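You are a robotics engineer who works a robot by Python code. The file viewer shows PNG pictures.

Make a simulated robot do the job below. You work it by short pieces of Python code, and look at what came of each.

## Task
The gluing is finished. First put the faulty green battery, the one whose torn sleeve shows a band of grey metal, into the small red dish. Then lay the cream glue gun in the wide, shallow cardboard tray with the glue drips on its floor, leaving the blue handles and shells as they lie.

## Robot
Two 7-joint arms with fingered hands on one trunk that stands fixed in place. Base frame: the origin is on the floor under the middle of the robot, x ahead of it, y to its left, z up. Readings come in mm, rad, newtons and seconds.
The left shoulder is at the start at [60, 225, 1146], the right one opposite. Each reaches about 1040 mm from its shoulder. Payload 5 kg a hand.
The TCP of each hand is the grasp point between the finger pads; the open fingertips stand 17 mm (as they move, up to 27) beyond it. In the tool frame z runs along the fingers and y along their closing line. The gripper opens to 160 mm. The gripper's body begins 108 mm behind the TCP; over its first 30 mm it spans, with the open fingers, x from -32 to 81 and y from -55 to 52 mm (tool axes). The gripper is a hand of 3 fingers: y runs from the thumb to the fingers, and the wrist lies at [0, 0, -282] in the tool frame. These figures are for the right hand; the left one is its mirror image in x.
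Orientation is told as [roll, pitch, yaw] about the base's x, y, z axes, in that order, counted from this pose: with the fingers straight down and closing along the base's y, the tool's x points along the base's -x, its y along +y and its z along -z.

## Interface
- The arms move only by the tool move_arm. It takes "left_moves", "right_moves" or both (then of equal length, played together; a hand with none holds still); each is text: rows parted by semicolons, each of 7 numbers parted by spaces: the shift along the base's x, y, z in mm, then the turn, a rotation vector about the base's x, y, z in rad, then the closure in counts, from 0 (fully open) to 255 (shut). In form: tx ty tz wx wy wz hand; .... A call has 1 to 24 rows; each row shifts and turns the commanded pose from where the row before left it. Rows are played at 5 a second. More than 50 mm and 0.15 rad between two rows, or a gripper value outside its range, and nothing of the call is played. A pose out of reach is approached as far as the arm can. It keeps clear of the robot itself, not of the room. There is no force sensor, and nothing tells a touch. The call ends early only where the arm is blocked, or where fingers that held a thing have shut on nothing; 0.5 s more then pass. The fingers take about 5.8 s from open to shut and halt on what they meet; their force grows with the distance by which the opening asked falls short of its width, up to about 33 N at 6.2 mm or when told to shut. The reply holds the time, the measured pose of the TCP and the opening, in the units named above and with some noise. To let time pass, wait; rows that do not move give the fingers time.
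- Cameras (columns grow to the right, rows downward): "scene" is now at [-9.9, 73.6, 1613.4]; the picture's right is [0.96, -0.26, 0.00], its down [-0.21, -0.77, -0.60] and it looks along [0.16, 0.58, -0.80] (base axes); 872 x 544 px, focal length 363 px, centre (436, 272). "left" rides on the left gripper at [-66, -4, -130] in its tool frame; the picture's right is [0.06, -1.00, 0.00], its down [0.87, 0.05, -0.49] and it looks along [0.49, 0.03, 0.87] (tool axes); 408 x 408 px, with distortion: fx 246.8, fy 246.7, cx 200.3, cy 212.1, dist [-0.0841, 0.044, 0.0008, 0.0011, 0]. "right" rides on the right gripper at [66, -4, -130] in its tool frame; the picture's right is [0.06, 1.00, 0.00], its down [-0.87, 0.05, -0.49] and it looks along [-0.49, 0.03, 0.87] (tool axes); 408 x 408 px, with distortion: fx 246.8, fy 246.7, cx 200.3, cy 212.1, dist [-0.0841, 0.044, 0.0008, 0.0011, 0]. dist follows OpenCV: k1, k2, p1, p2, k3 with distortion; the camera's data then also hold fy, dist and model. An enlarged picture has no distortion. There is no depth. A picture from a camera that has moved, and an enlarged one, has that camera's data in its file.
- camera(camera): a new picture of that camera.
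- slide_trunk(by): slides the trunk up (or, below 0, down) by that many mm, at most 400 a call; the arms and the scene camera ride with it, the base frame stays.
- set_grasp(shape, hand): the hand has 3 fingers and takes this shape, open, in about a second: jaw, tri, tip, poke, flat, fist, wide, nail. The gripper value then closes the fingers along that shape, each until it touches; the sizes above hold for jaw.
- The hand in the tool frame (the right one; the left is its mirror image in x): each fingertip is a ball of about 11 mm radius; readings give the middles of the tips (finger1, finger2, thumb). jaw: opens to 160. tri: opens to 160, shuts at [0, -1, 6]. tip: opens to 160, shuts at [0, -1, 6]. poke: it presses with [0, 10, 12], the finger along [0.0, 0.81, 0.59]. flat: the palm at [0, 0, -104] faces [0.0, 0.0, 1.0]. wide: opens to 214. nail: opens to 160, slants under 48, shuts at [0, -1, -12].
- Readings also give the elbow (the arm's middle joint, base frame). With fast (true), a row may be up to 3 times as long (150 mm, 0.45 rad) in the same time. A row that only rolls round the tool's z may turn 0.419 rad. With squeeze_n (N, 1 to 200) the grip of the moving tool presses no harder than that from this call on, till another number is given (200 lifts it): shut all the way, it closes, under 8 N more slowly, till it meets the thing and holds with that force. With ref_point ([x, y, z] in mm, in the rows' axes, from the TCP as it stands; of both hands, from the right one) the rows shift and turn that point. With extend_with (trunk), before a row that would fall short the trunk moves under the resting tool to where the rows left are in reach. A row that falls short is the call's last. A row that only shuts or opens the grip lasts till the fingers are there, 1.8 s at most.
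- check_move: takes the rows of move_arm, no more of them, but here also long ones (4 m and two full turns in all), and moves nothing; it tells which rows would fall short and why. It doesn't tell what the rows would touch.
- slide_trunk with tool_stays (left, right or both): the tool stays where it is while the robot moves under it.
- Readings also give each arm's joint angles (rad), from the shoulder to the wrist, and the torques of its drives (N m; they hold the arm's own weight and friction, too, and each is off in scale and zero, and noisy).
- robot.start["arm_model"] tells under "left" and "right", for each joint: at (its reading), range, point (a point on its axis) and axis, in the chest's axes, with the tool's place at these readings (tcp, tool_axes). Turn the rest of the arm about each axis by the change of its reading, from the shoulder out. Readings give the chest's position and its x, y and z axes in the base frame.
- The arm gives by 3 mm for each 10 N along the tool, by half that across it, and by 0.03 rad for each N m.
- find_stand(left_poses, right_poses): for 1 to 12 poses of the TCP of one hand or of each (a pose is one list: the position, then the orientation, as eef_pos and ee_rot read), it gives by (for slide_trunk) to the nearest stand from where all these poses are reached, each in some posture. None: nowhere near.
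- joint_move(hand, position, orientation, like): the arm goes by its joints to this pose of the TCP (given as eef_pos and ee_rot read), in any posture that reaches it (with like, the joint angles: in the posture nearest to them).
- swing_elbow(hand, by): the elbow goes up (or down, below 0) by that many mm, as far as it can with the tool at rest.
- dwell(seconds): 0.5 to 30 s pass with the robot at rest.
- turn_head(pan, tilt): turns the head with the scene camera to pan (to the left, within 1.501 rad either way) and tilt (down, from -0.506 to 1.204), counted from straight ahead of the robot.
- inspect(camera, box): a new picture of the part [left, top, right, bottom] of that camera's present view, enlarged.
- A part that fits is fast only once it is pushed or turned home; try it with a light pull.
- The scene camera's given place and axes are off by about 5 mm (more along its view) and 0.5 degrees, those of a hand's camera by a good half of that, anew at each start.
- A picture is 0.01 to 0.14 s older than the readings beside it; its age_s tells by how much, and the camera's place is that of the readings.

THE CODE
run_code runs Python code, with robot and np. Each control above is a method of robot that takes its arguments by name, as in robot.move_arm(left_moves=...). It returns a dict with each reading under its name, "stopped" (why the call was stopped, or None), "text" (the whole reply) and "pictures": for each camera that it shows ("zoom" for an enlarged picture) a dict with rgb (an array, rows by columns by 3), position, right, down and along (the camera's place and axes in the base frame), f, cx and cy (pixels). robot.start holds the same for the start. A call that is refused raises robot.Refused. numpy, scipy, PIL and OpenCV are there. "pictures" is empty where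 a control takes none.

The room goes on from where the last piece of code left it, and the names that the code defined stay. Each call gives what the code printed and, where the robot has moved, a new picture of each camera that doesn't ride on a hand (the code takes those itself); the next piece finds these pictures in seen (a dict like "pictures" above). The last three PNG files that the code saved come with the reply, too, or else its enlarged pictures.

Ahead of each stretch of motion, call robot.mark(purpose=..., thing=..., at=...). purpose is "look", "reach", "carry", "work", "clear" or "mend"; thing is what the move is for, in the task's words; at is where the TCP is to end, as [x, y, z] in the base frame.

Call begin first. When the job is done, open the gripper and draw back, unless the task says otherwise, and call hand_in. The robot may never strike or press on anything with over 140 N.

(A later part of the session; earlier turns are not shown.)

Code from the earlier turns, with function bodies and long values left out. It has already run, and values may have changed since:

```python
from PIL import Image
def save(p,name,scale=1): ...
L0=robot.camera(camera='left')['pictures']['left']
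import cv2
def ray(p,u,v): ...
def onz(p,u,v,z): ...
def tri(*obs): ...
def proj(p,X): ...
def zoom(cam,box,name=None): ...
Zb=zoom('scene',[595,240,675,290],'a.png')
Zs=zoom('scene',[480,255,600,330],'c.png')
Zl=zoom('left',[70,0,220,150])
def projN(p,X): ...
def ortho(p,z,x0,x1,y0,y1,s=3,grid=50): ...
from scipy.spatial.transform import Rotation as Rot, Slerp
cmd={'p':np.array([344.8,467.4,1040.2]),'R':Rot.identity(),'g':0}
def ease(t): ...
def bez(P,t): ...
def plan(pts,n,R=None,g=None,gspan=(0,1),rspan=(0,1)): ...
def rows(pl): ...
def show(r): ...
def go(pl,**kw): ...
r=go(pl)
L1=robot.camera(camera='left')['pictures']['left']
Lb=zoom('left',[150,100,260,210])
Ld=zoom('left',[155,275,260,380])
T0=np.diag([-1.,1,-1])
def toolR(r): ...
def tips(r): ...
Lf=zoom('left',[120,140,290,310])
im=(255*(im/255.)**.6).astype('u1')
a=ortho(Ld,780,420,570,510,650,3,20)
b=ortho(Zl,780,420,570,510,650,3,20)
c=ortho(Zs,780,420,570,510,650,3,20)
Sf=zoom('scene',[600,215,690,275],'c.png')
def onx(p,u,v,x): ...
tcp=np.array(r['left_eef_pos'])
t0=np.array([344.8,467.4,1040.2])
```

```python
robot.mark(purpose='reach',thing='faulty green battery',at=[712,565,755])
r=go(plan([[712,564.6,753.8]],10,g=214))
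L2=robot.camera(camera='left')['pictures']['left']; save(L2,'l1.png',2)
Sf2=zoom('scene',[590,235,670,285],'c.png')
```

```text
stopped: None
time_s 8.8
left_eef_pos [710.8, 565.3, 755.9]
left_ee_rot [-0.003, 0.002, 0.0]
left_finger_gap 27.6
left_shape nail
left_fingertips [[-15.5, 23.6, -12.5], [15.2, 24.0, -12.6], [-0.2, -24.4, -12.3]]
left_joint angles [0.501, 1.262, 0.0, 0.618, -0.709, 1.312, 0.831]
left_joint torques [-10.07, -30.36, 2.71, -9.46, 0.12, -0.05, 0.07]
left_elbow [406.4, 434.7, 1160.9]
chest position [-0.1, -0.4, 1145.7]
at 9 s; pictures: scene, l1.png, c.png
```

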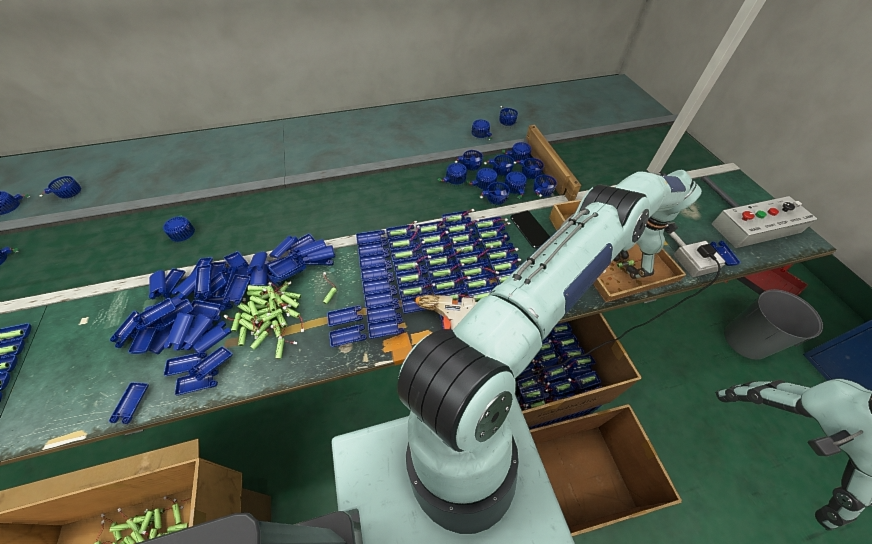

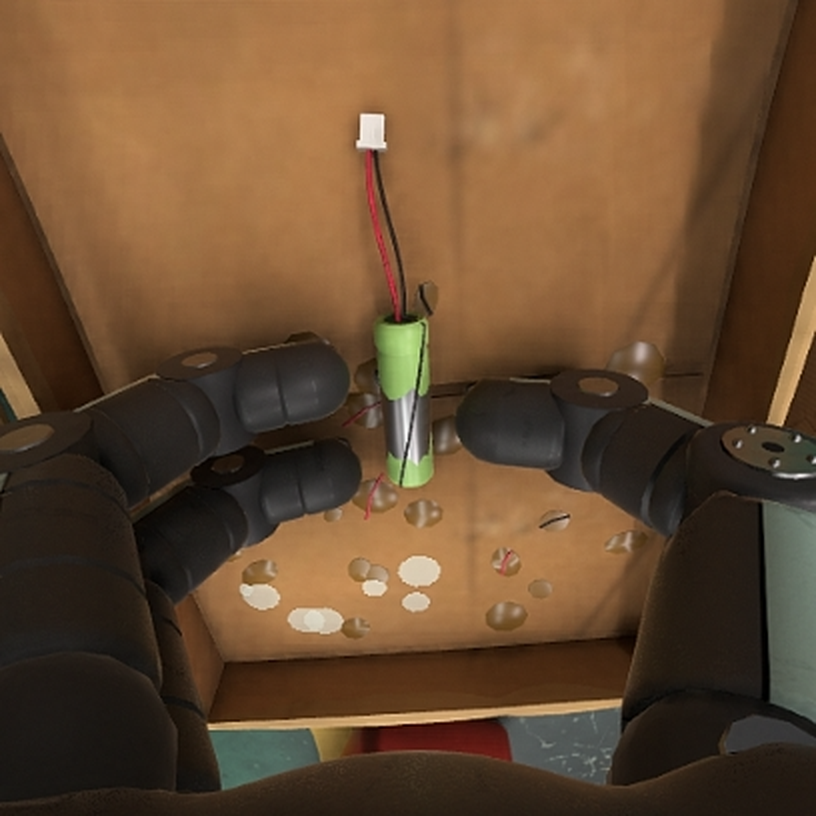

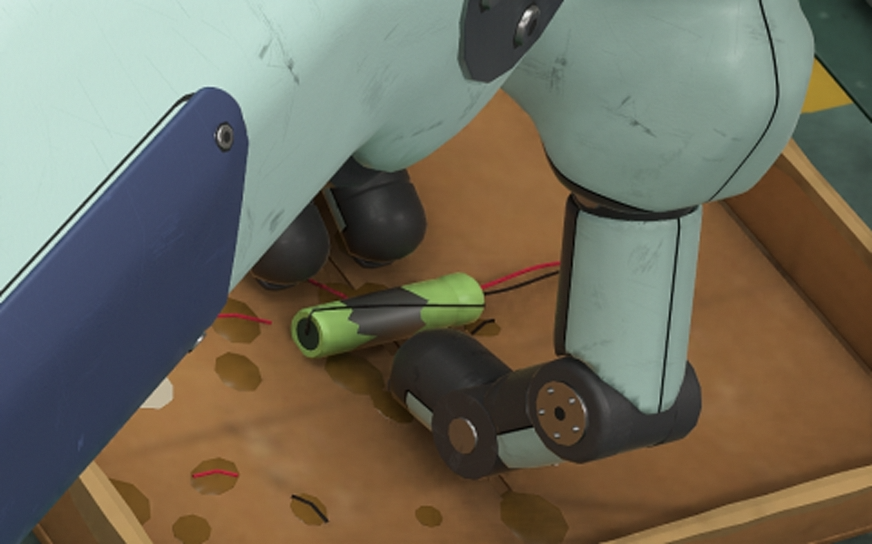

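```python
for a,b in [((386,140),(371,132)),((416,458),(419,571)),((414,485),(416,602)),((383,472),(374,588)),((419,408),(423,513)),((539,357),(554,520)),((482,497),(506,615))]:
    print(tri((L1,a[0]/2,a[1]/2),(L2,b[0]/2,b[1]/2)))
print(onz(L2,401/2,325/2,760.5),onz(L2,410/2,470/2,760.5))
```

```text
(array([780.2, 565.4, 839.5]), [0.23436338057746148, 0.23436338057761844])
(array([639.8, 563.7, 753.4]), [0.9920802522315498, 0.9920802522317722])
(array([623.5, 565.6, 754.1]), [1.046826648558555, 1.046826648558173])
(array([634. , 581. , 755.6]), [1.1525454755009592, 1.1525454755009028])
(array([668.8, 561.1, 754.6]), [1.0421312243349554, 1.0421312243349437])
(array([716.6, 530.1, 816.3]), [7.802064564519077, 7.802064564519142])
(array([612.4, 529.8, 753.3]), [0.943426908796205, 0.9434269087960789])
[737.7 565.3 760.5] [691.1 565.5 760.5]
at 9 s; pictures: none, as the robot has not moved
```

```python
r=go([(cmd['p'],cmd['R'],255)],squeeze_n=6)
L3=robot.camera(camera='left')['pictures']['left']; save(L3,'l1.png',2)
Sf3=zoom('scene',[590,235,670,285],'c.png')
```

```text
stopped: None
time_s 10.3
left_eef_pos [711.1, 565.2, 756.4]
left_ee_rot [-0.002, 0.0, 0.0]
left_finger_gap 8.2
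left_shape nail
left_fingertips [[-14.7, 13.5, -12.5], [14.4, 13.5, -12.0], [-0.8, -16.8, -14.3]]
left_joint angles [0.501, 1.26, 0.0, 0.62, -0.709, 1.312, 0.833]
left_joint torques [-9.27, -29.67, 2.53, -8.51, 0.04, -0.03, 0.08]
left_elbow [406.4, 434.7, 1160.9]
chest position [-0.2, -0.4, 1145.7]
at 10 s; pictures: scene, l1.png, c.png
```

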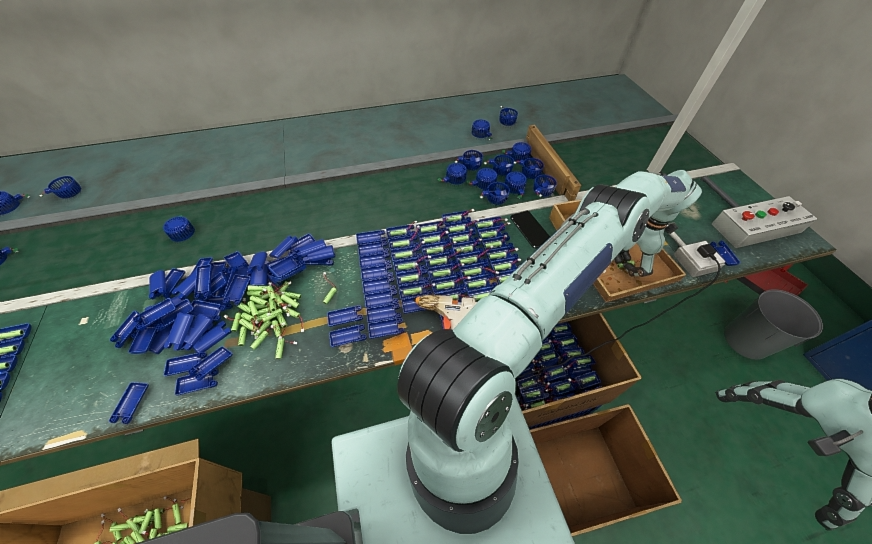

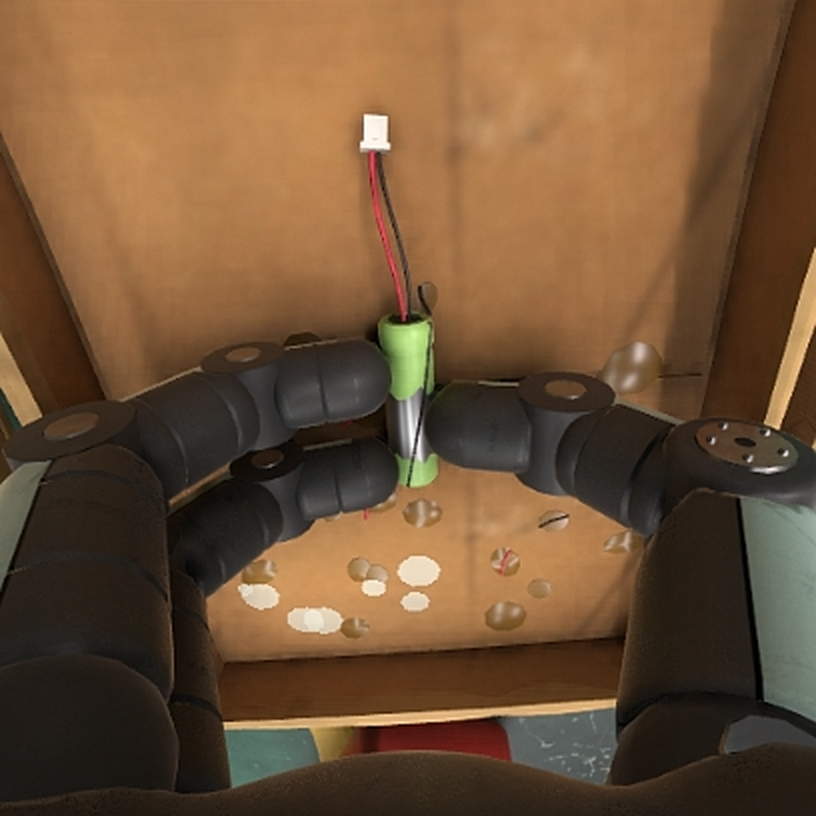

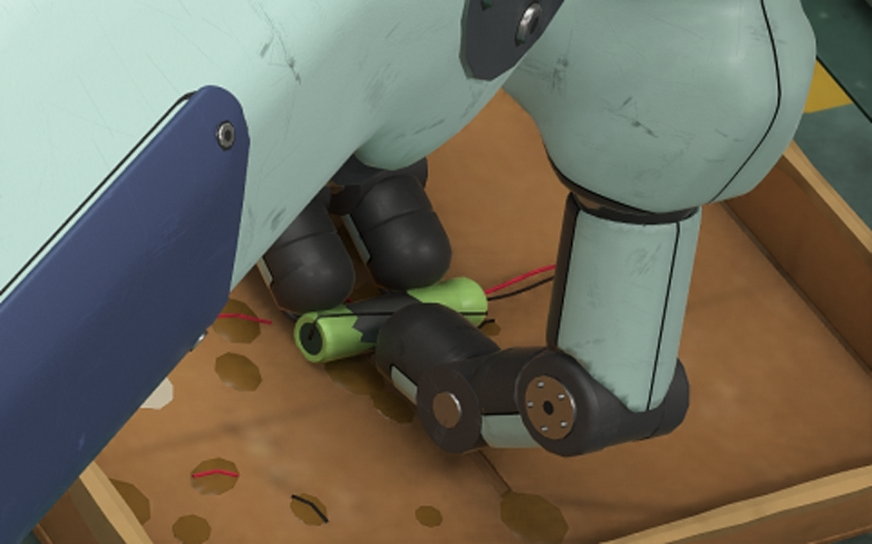

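```python
robot.mark(purpose='carry',thing='faulty green battery',at=[482,575,772])
p0=cmd['p'].copy()
r=go([(p0+[0,0,z],cmd['R'],255) for z in (4,11,19,27,35,43)])
L4=robot.camera(camera='left')['pictures']['left']; save(L4,'l1.png',2)
Sf4=zoom('scene',[595,230,675,280],'c.png')
```

```text
stopped: None
time_s 11.9
left_eef_pos [711.9, 566.1, 795.8]
left_ee_rot [-0.002, 0.0, 0.0]
left_finger_gap 7.1
left_shape nail
left_fingertips [[-14.6, 11.8, -12.1], [13.7, 11.3, -11.5], [-0.9, -16.9, -12.7]]
left_joint angles [0.48, 1.178, -0.01, 0.681, -0.709, 1.34, 0.829]
left_joint torques [-9.51, -29.24, 2.14, -8.87, 0.0, 0.12, 0.02]
left_elbow [400.3, 431.2, 1194.9]
chest position [-0.3, -0.5, 1145.7]
at 12 s; pictures: scene, l1.png, c.png
```

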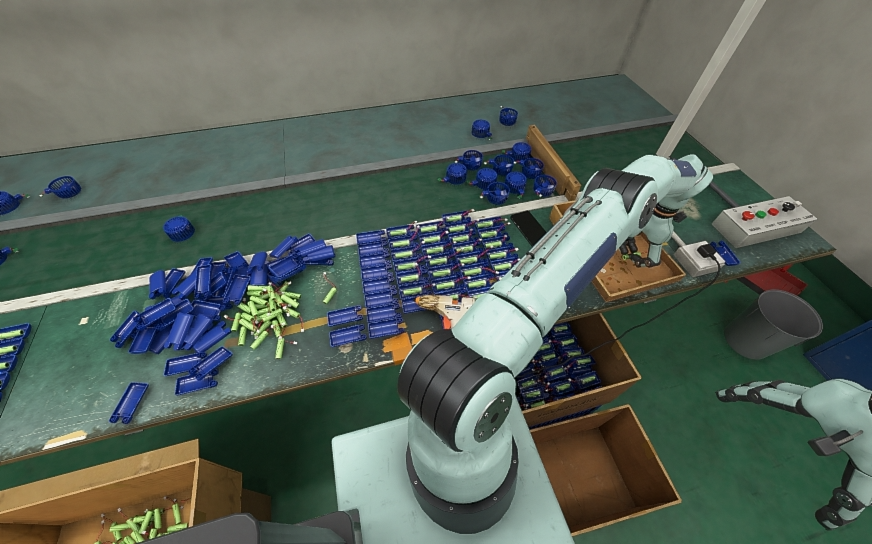

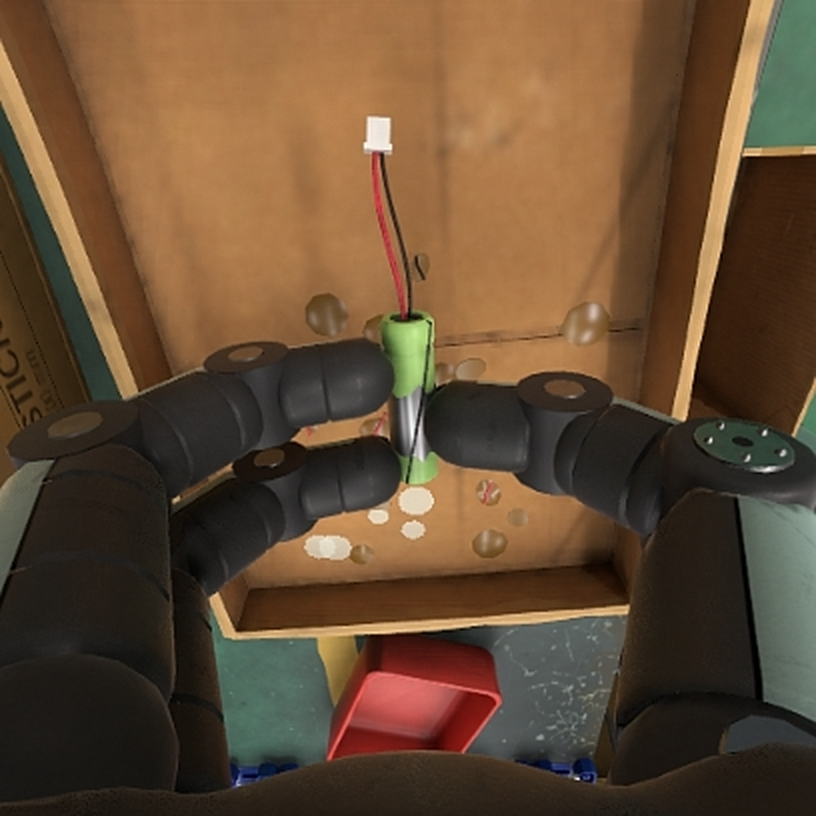

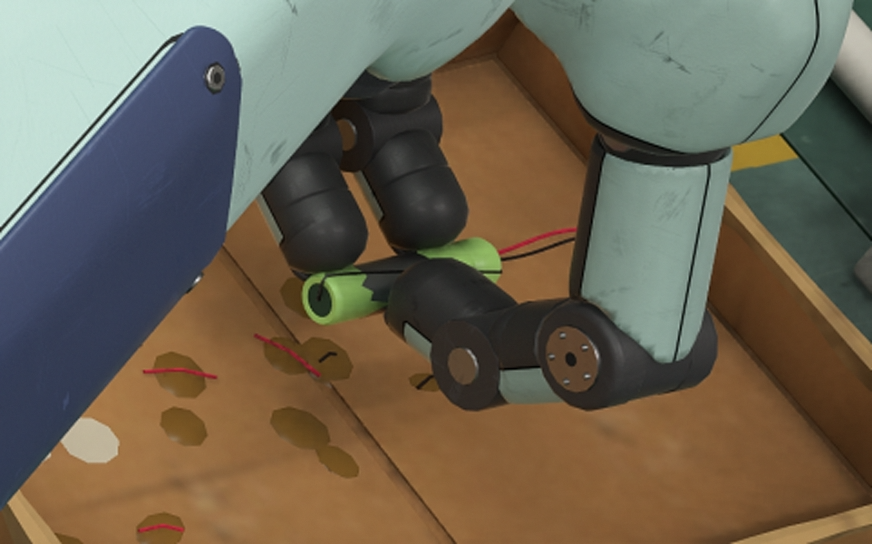

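```python
from scipy.optimize import minimize
DC=np.array([496,573.]);DY=-0.37;RIM=778.5;HL,HW=47.3,34.8
def seg(a,b,ra,rb,n=10): return [(np.array(a)*(1-t)+np.array(b)*t,ra*(1-t)+rb*t) for t in np.linspace(0,1,n)]
def handpts(o):
    S=seg((0,-17-o,13),(0,-41-o,20),11.5,13)+seg((0,-41-o,20),(0,-65-o*.7,50),13,14)
    for x in (-14.5,14.5): S+=seg((x,12+o,12),(x,32+o,26),11.5,12.5)+seg((x,32+o,26),(x,54+o*.7,58),12.5,13)
    return np.array([s[0] for s in S]),np.array([s[1] for s in S])
HP,HR=handpts(6)
def cons(v):
    R=Rot.from_euler('xyz',v[3:]);P=R.apply(HP)+v[:3]
    m=np.maximum(np.abs(P[:,0])-HL-1,np.abs(P[:,1])-HW-1)
    d=np.hypot(m,np.maximum(P[:,2]-RIM+1,0))-HR-1-1
    B=R.apply([[-23.5,-9,3.5],[-23.5,5,3.5],[73,5,0],[73,-1,0]])+v[:3]
    return np.r_[d,HL-2-np.abs(B[:,0]),HW-4-np.abs(B[:,1]),B[:2,2]-7-754]
for y0 in (-.5,.5):
  for lim in (0.001,.25,.4):
    s=minimize(lambda v:v[2],[-20,-y0*20,785,0,0,y0],constraints={'type':'ineq','fun':cons},bounds=[(None,None)]*3+[(-lim,lim)]*2+[(-1,1)],method='SLSQP')
    print(y0,lim,s.success,np.round(s.x[:3],1),[round(q,2) for q in s.x[3:]])
```

```text
-0.5 0.001 True [-20.4   6.5 777.3] [np.float64(0.0), np.float64(0.0), np.float64(-0.52)]
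-0.5 0.25 True [-16.2 -11.7 773.5] [np.float64(-0.12), np.float64(0.17), np.float64(0.56)]
-0.5 0.4 True [-20.4   0.8 772. ] [np.float64(-0.09), np.float64(0.25), np.float64(-0.45)]
0.5 0.001 True [-19.2  -8.7 776.6] [np.float64(-0.0), np.float64(0.0), np.float64(0.5)]
0.5 0.25 False [ -2.7 -20.1 760.8] [np.float64(-0.25), np.float64(0.25), np.float64(0.78)]
0.5 0.4 False [ -3.5 -19.6 761.6] [np.float64(-0.4), np.float64(0.27), np.float64(0.78)]
at 12 s; pictures: none, as the robot has not moved
```

```python
s=minimize(lambda v:v[2],[-19,-9,778,-.1,0,.5],constraints={'type':'ineq','fun':cons},bounds=[(None,None)]*3+[(-.15,.15),(-.001,.08),(-1,1)],method='SLSQP')
print(s.success,s.x[:3],list(s.x[3:]))
Rd=Rot.from_euler('z',DY)
Rrel=Rd*Rot.from_euler('xyz',s.x[3:]);prel=Rd.apply([s.x[0],s.x[1],0])+[*DC,s.x[2]]
print(prel,list(Rrel.as_euler('xyz')))
assert s.success
h=np.array([prel[0],prel[1],788.])
pl=plan([[690,565,825],[h[0]+10,h[1],835],h],15,R=Rrel)
print(np.array([q[0] for q in pl]))
r=go(pl)
L5=robot.camera(camera='left')['pictures']['left']; save(L5,'l1.png',2)
Sf5=zoom('scene',[515,245,605,301],'c.png')
```

```text
True [-17.4 -11.3 775.1] [np.float64(-0.06708227169185256), np.float64(0.07999999999142685), np.float64(0.5473003424545054)]
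[475.7 568.7 775.1] [np.float64(-0.06708227169185256), np.float64(0.07999999999142693), np.float64(0.1773003424545055)]
[[710.1 564.6 798.8]
 [703.4 564.8 803.2]
 [691.2 565.  808.1]
 [674.2 565.3 812.5]
 [653.4 565.7 816.2]
 [629.6 566.1 818.9]
 [604.  566.6 820.3]
 [577.7 567.  820.5]
 [552.1 567.5 819.1]
 [528.4 567.9 816.2]
 [507.7 568.2 811.5]
 [491.4 568.5 805.1]
 [480.9 568.7 797.4]
 [476.5 568.7 790.6]
 [475.7 568.7 788. ]]
stopped: stopped in row 12 (left hand): the held thing left the tool; the commanded pose is now the measured one
time_s 14.5
left_eef_pos [501.4, 570.3, 808.6]
left_ee_rot [-0.057, 0.068, 0.154]
left_finger_gap 0.0
left_shape nail
left_fingertips [[-14.0, 7.0, -11.4], [15.3, 6.1, -11.8], [-0.2, -8.5, -13.6]]
left_joint angles [0.681, 0.712, 0.019, 1.583, -0.63, 0.88, 1.119]
left_joint torques [-6.52, -24.43, 4.39, -6.88, 0.13, 0.23, 0.03]
left_elbow [287.4, 493.1, 1345.0]
chest position [-0.2, -0.2, 1145.1]
time_s: 14.5
left_eef_pos: [501.4, 570.3, 808.6]
left_ee_rot: [-0.057, 0.068, 0.154]
left_finger_gap: 0.0
left_shape: nail
left_fingertips: [[-14.0, 7.0, -11.4], [15.3, 6.1, -11.8], [-0.2, -8.5, -13.6]]
left_joint angles: [0.681, 0.712, 0.019, 1.583, -0.63, 0.88, 1.119]
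left_joint torques: [-6.52, -24.43, 4.39, -6.88, 0.13, 0.23, 0.03]
left_elbow: [287.4, 493.1, 1345.0]
right_eef_pos: [530.0, 48.3, 1003.7]
right_ee_rot: [-0.001, 0.0, 0.0]
right_finger_gap: 159.9
right_shape: jaw
right_fingertips: [[15.1, 90.1, 6.8], [-14.6, 90.2, 6.7], [-0.5, -91.6, 4.4]]
right_joint angles: [-0.576, 0.723, -0.003, 1.688, -0.661, 1.121, -1.059]
right_joint torques: [-6.14, -28.03, 5.31, -11.86, -0.12, -0.25, 0.14]
right_elbow: [308.4, -169.7, 1458.7]
left joints allow a turn about the tool's z of: [4.363, -3.84]
trunk travel left (down, up): [-533.0, 57.0]
chest position: [-0.2, -0.2, 1145.1]
chest axes: [[1.0, 0.0, 0.0], [0.0, 1.0, -0.0003], [0.0, 0.0003, 1.0]]
head pan, tilt: [1.306, 0.93]
stopped in row 12 (left hand): the held thing left the tool; the commanded pose is now the measured one
at 15 s; pictures: scene, l1.png, c.png
```

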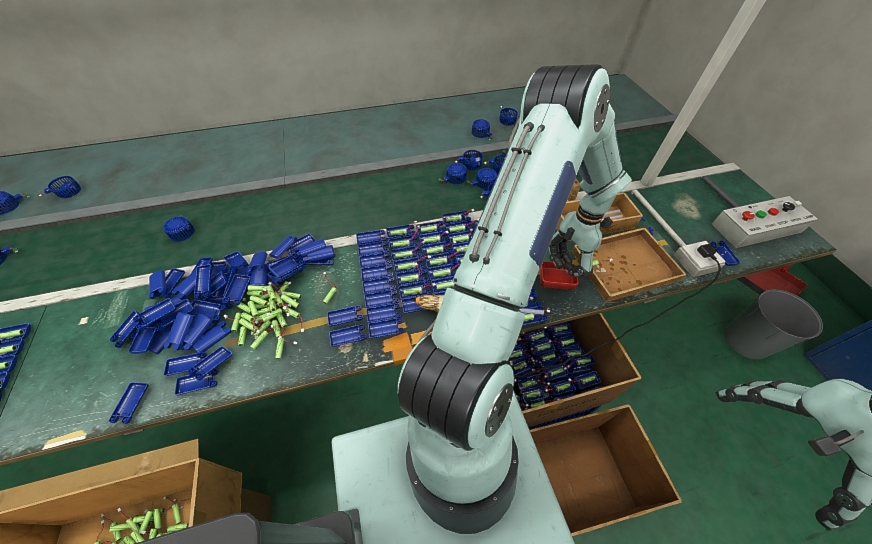

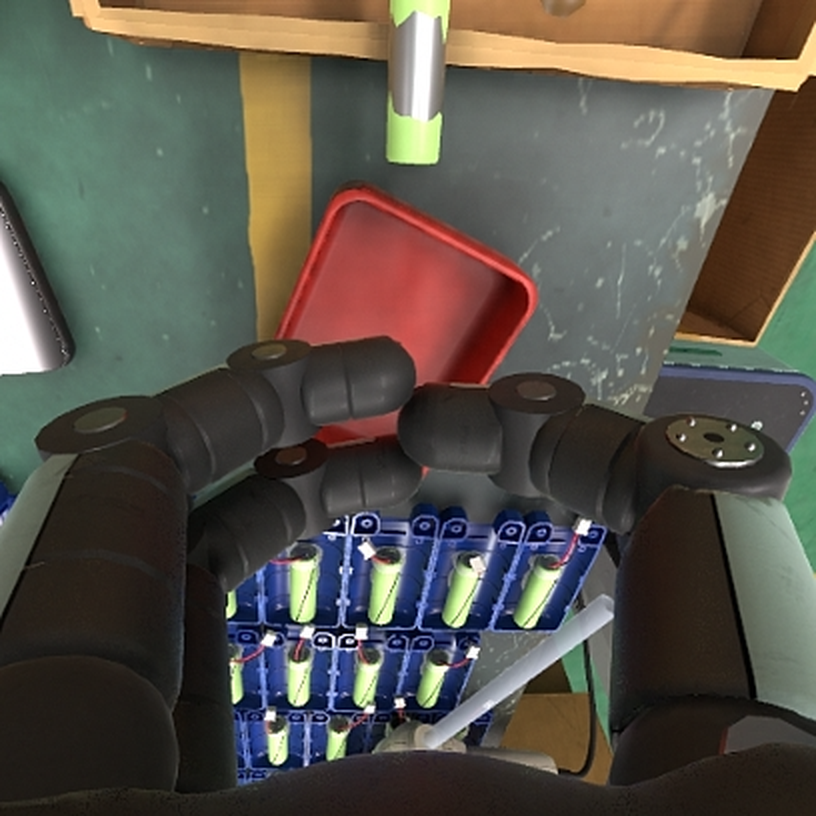

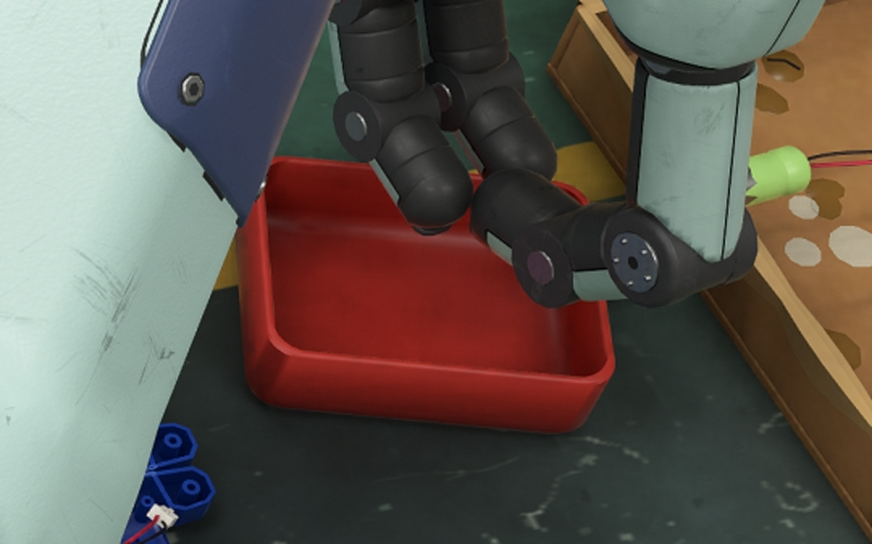

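```python
cmd['p']=np.array(r['left_eef_pos']);cmd['R']=Rot.from_euler('xyz',r['left_ee_rot'])
rr=robot.camera(camera='left');L6=rr['pictures']['left']; save(L6,'l1.png',2);print(rr['text'])
Sf6=zoom('scene',[560,235,640,285],'c.png')
```

```text
taken
at 15 s; pictures: l1.png, c.png
```

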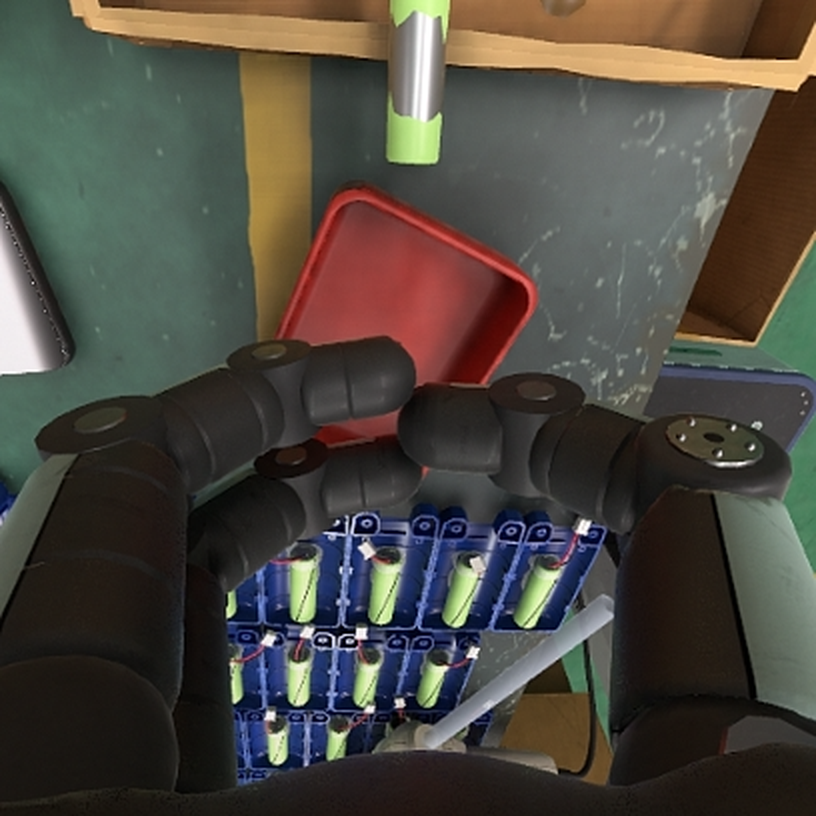

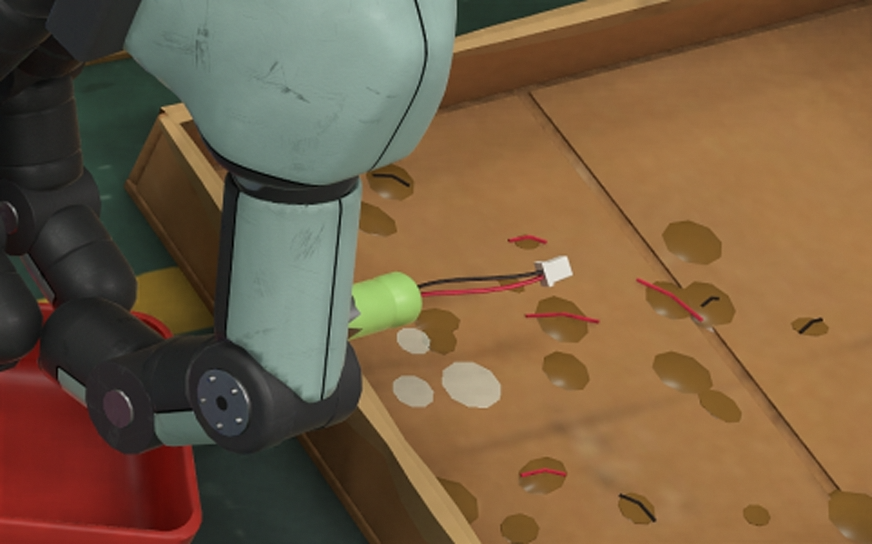

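```python
print(onz(L6,413/2,160/2,787),onz(L6,419/2,2/2,787),onz(Sf6,410,296,787))
print(onz(L6,250/2,43/2,780),onz(L6,600/2,67/2,780))
robot.mark(purpose='mend',thing='faulty green battery',at=[590,570,797])
r=go(plan([[520,570,850],[588,570,865]],8,R=Rot.from_euler('xyz',[-0.1,0,0.1]),g=190))
r=robot.set_grasp(shape='jaw',hand='left');show(r);cmd['g']=0
L7=robot.camera(camera='left')['pictures']['left']; save(L7,'l1.png',2)
Sf7=zoom('scene',[560,235,640,285],'c.png')
```

```text
[563.6 571.7 787. ] [597.4 574.  787. ] [613.  579.1 787. ]
[586.3 615.2 780. ] [590.4 523.6 780. ]
stopped: None
time_s 16.7
left_eef_pos [586.3, 570.3, 866.3]
left_ee_rot [-0.098, 0.002, 0.1]
left_finger_gap 44.9
left_shape nail
left_fingertips [[-14.2, 30.9, -10.6], [15.2, 30.3, -10.5], [0.8, -31.5, -13.4]]
left_joint angles [0.627, 0.752, 0.068, 1.328, -0.613, 1.1, 0.962]
left_joint torques [-6.81, -26.14, 4.49, -7.62, 0.27, 0.05, 0.09]
left_elbow [307.1, 479.5, 1336.8]
chest position [-0.2, -0.5, 1145.1]
stopped: None
time_s 17.6
left_eef_pos [586.1, 570.4, 866.2]
left_ee_rot [-0.098, 0.002, 0.1]
left_finger_gap 159.7
left_shape jaw
left_fingertips [[-15.0, 88.7, 7.2], [15.2, 88.2, 7.1], [-0.6, -91.3, 6.2]]
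left_joint angles [0.627, 0.752, 0.068, 1.33, -0.611, 1.098, 0.962]
left_joint torques [-7.54, -26.14, 4.54, -7.31, 0.17, 0.11, 0.07]
left_elbow [307.1, 479.5, 1336.8]
chest position [-0.2, -0.4, 1145.1]
at 18 s; pictures: scene, l1.png, c.png
```

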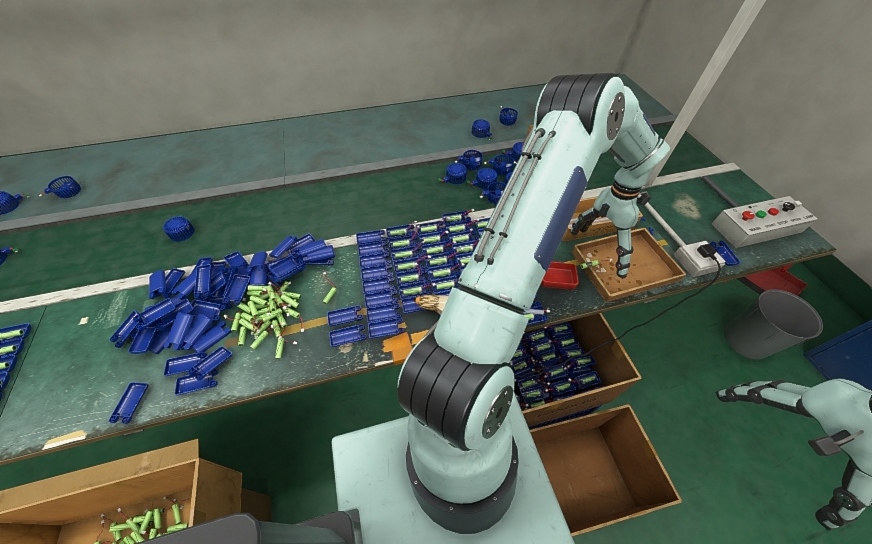

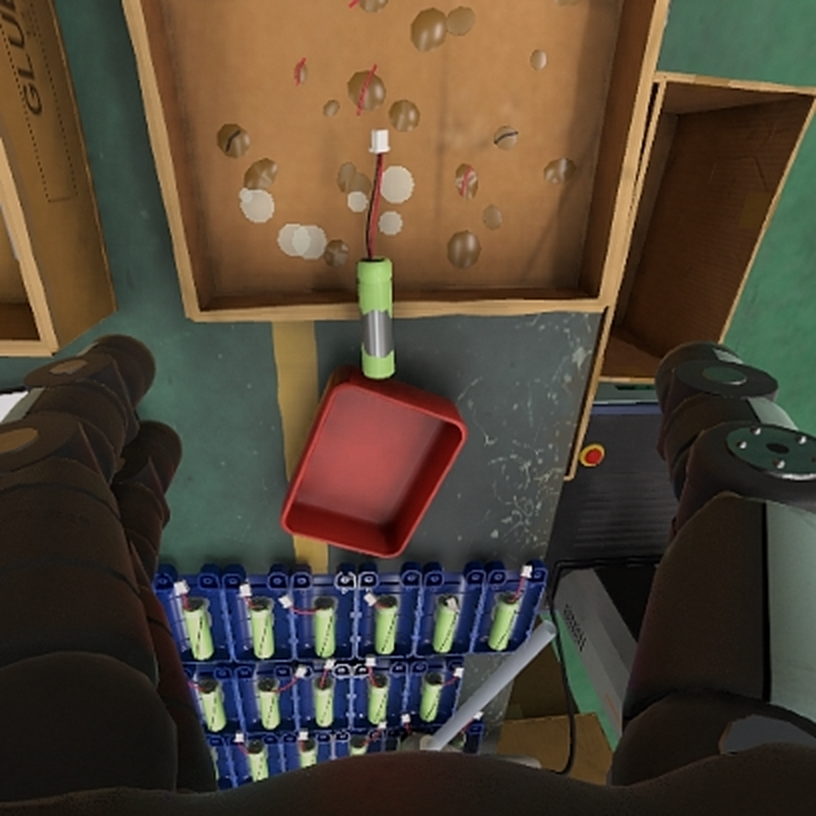

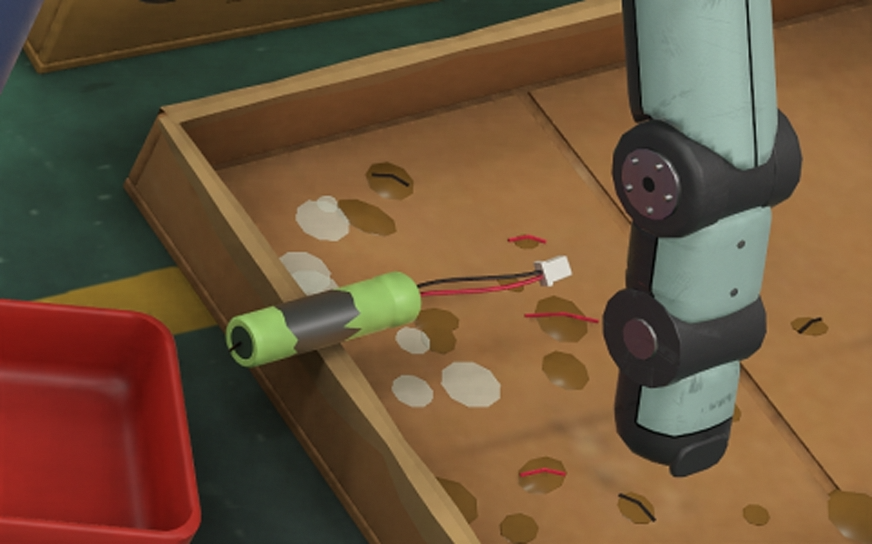

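```python
Lb7=zoom('left',[130,100,250,220])
# scene bias against the hand camera, from drips on the tray floor
for a,b in [((397,184),(471,385)),((390,223),(413,391)),((357,201),(413,340)),((403,115),(565,371))]:
    print(onz(L7,a[0]/2,a[1]/2,754)-onz(Sf7,*b,754), tri((L7,a[0]/2,a[1]/2),(Sf7,*b)))
print('conn',tri((L7,379/2,141/2),(Sf7,554,270)))
print('rim corner',tri((L7,187/2,321/2),(Sf7,159,114)),tri((L7,187/2,321/2),(L1,246/2,581/2)),tri((L7,187/2,321/2),(L6,73/2,15/2)))
print('ends',tri((L7,379/2,371/2),(Sf7,239,342)),tri((L7,374/2,262/2),(Sf7,408,296)))
a=ortho(Lb7,787,550,630,540,610,6,10);b=ortho(Lb7,780,550,630,540,610,6,10);c=ortho(L6,787,550,630,540,610,6,10);d=ortho(L6,780,550,630,540,610,6,10)
Image.fromarray(np.vstack([np.hstack([a,b]),np.hstack([c,d])])).save('a.png')
```

```text
[ 4.  -1.7  0. ] (array([640.6, 566.8, 752.2]), [1.930025054780336, 1.930025054780048])
[ 3.5 -1.4  0. ] (array([623.9, 569.3, 752.2]), [1.630456962965101, 1.6304569629650658])
[ 3.6 -1.9 -0. ] (array([633. , 584.8, 752.2]), [1.8119036856096782, 1.8119036856097082])
[ 4.  -0.8  0. ] (array([668.2, 564.9, 751.8]), [1.629816408250899, 1.6298164082510083])
conn (array([657.2, 576.8, 785.3]), [1.4435775343375727, 1.4435775343372836])
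rim corner (array([585.5, 659.5, 778.4]), [0.8787718404623204, 0.8787718404621647]) (array([586.4, 656.4, 780.7]), [1.3859110550552267, 1.385911055055184]) (array([587.1, 656.9, 781.5]), [0.6963884266085634, 0.6963884266084645])
ends (array([563.2, 575.7, 785.7]), [2.2143743423435693, 2.2143743423435165]) (array([612.9, 577.9, 787.3]), [1.211051527659856, 1.2110515276599945])
at 18 s; pictures: a.png
```

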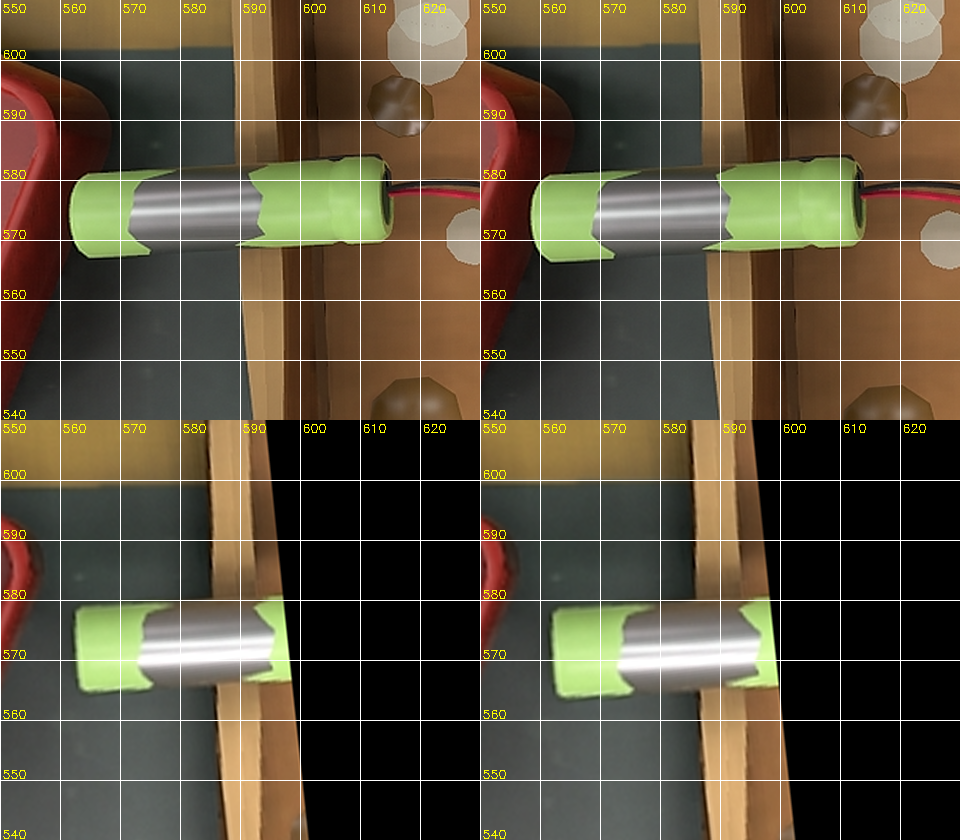

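```python
Rb=Rot.from_euler('xyz',[-0.165,0,0.05])
r=go(plan([[589.5,576,818]],24,R=Rb,g=205,gspan=(0,.95)))
L8=robot.camera(camera='left')['pictures']['left']; save(L8,'l1.png',2)
Sf8=zoom('scene',[560,230,640,280],'c.png')
print(tips(r))
```

```text
stopped: None
time_s 23.1
left_eef_pos [587.1, 575.0, 817.9]
left_ee_rot [-0.168, 0.002, 0.055]
left_finger_gap 31.9
left_shape jaw
left_fingertips [[-15.2, 26.7, 6.2], [15.3, 25.4, 7.1], [-0.5, -27.9, 5.2]]
left_joint angles [0.693, 0.86, 0.099, 1.237, -0.572, 1.114, 0.838]
left_joint torques [-7.28, -27.43, 4.93, -7.57, 0.24, 0.27, 0.05]
left_elbow [317.3, 499.8, 1294.2]
chest position [-0.2, -0.4, 1145.1]
[[600.9 601.1 807.3]
 [570.5 598.  806.7]
 [589.2 546.7 817.4]]
at 23 s; pictures: scene, l1.png, c.png
```

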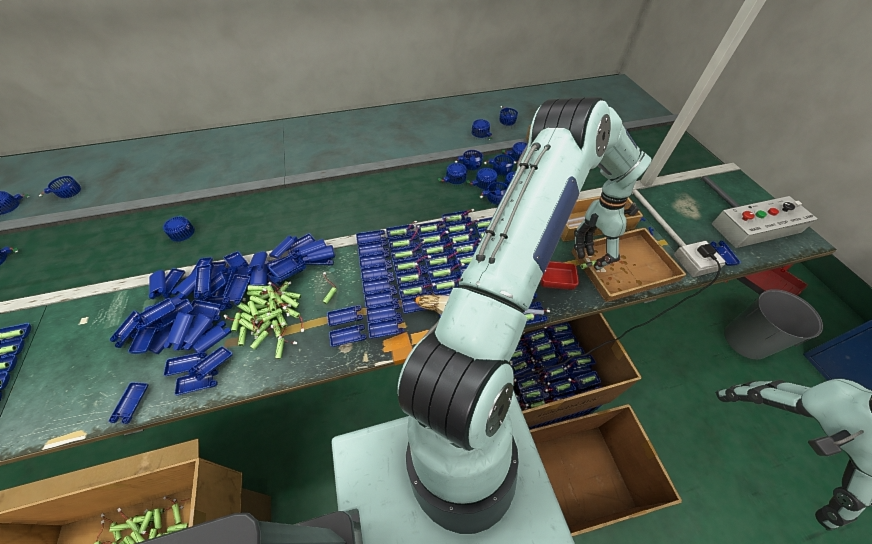

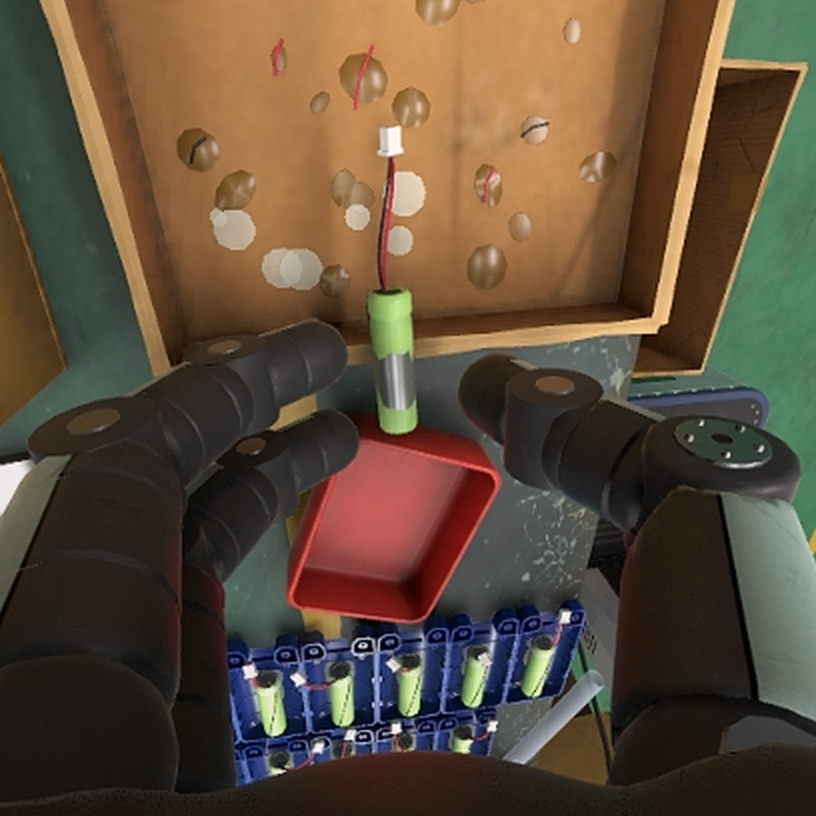

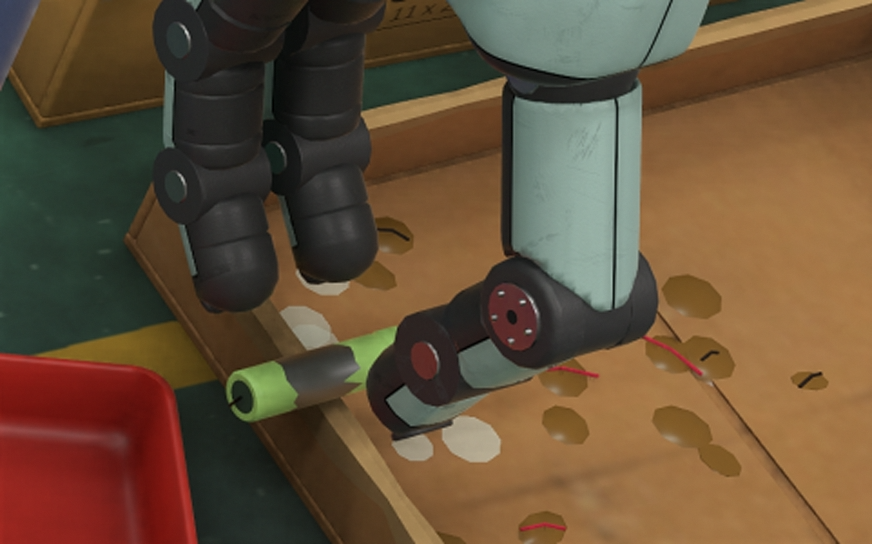

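```python
Lb8=zoom('left',[130,120,280,270])
a=ortho(Lb8,787,550,630,540,610,6,10);b=ortho(Lb8,780,550,630,540,610,6,10)
Image.fromarray(np.hstack([a,b])).save('a.png')
def in_tool(r,p,u,v,xt):
    o,d=ray(p,u,v);R=toolR(r);o=R.T@(o-np.array(r['left_eef_pos']));d=R.T@d
    return o+d*(xt-o[0])/d[0]
r8=r
print('thumb',in_tool(r,L8,553/2,384/2,-13),in_tool(r,L8,720/2,438/2,-14))
print('finger',in_tool(r,L8,224/2,347/2,-26.5),in_tool(r,L8,92/2,420/2,-26.5))
im=Sf8['rgb'].copy()
for t in tips(r):
    t=t-[3.8,-1.5,0]
    u=proj(Sf8,t);d=(t-Sf8['position'])@Sf8['along']
    cv2.circle(im,(int(u[0]),int(u[1])),int(11*Sf8['f']/d),(255,255,0),1)
Image.fromarray(im).save('b.png')
im=cv2.resize(Lb8['rgb'],None,fx=2,fy=2,interpolation=cv2.INTER_CUBIC)
im=(255*(im/255.)**.6).astype('u1')
for t in tips(r):
    u=proj(Lb8,t)*2;d=(t-Lb8['position'])@Lb8['along']
    cv2.circle(im,(int(u[0]),int(u[1])),int(2*11*Lb8['f']/d),(255,0,0),1)
Image.fromarray(im).save('c.png')
```

```text
thumb [-13.  -37.6 -16.9] [-14.  -63.1 -47.7]
finger [-26.5  45.6 -12.2] [-26.5  60.4 -48.9]
at 23 s; pictures: a.png, b.png, c.png
```

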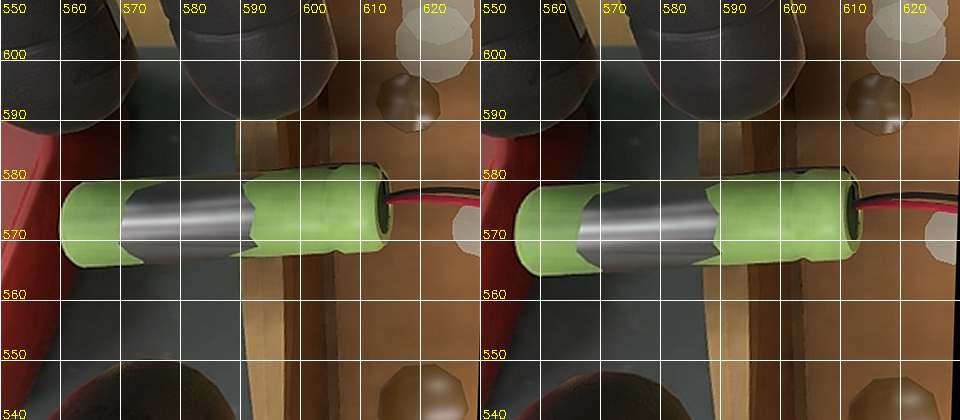

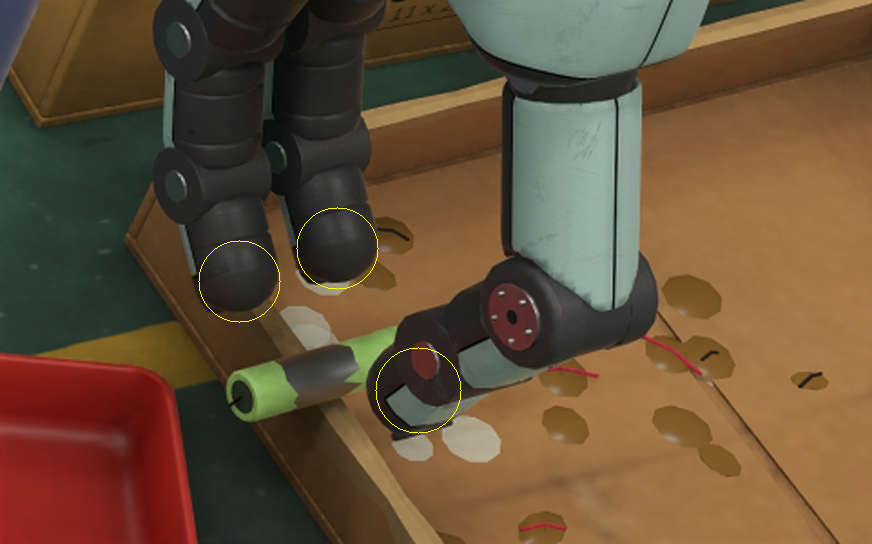

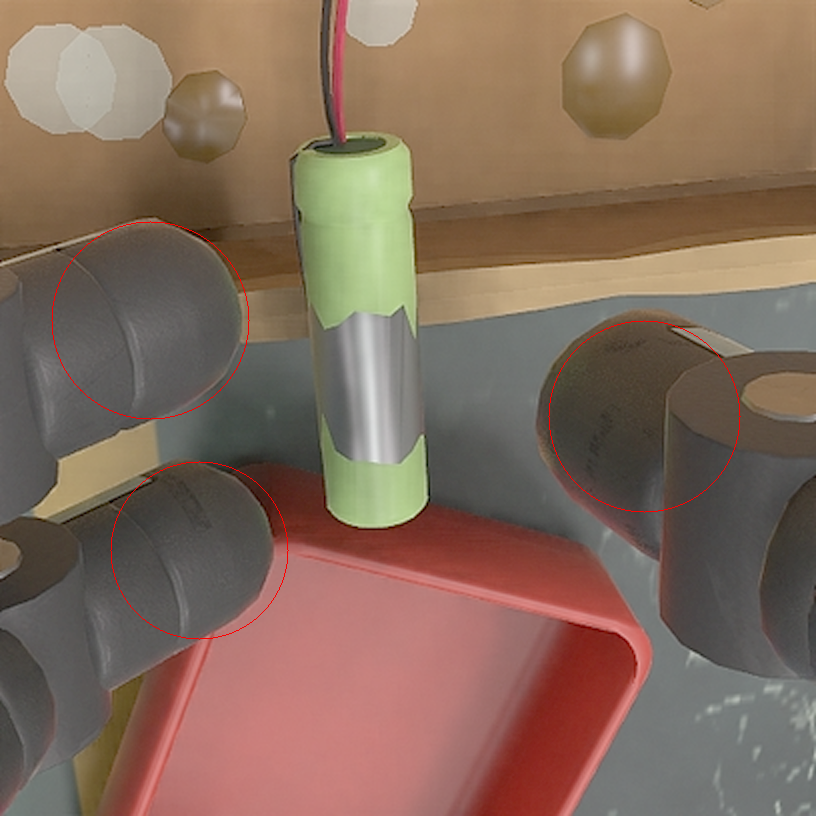

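```python
Rb=Rot.from_euler('xyz',[-0.217,0,0.05])
r=go(plan([[591.8,577,808],[591.6,577,794.6]],8,R=Rb,g=217))
L9=robot.camera(camera='left')['pictures']['left']
Lb9=zoom('left',[130,130,280,280]);save(Lb9,'l1.png',2)
Sf9=zoom('scene',[560,235,640,285],'c.png')
print(tips(r))
a=ortho(Lb9,787,550,630,540,610,6,10)
Image.fromarray(a).save('a.png')
```

```text
stopped: None
time_s 25.1
left_eef_pos [591.1, 577.4, 794.8]
left_ee_rot [-0.216, 0.003, 0.052]
left_finger_gap 22.8
left_shape jaw
left_fingertips [[-15.5, 22.7, 7.6], [15.7, 23.2, 7.0], [0.8, -24.2, 4.6]]
left_joint angles [0.724, 0.929, 0.117, 1.157, -0.55, 1.152, 0.775]
left_joint torques [-7.39, -28.09, 4.25, -7.52, 0.28, 0.18, 0.08]
left_elbow [319.3, 509.7, 1267.9]
chest position [-0.2, -0.4, 1145.1]
[[605.5 598.7 782.5]
 [574.3 597.7 783. ]
 [591.6 552.8 795.5]]
at 25 s; pictures: scene, l1.png, c.png, a.png
```

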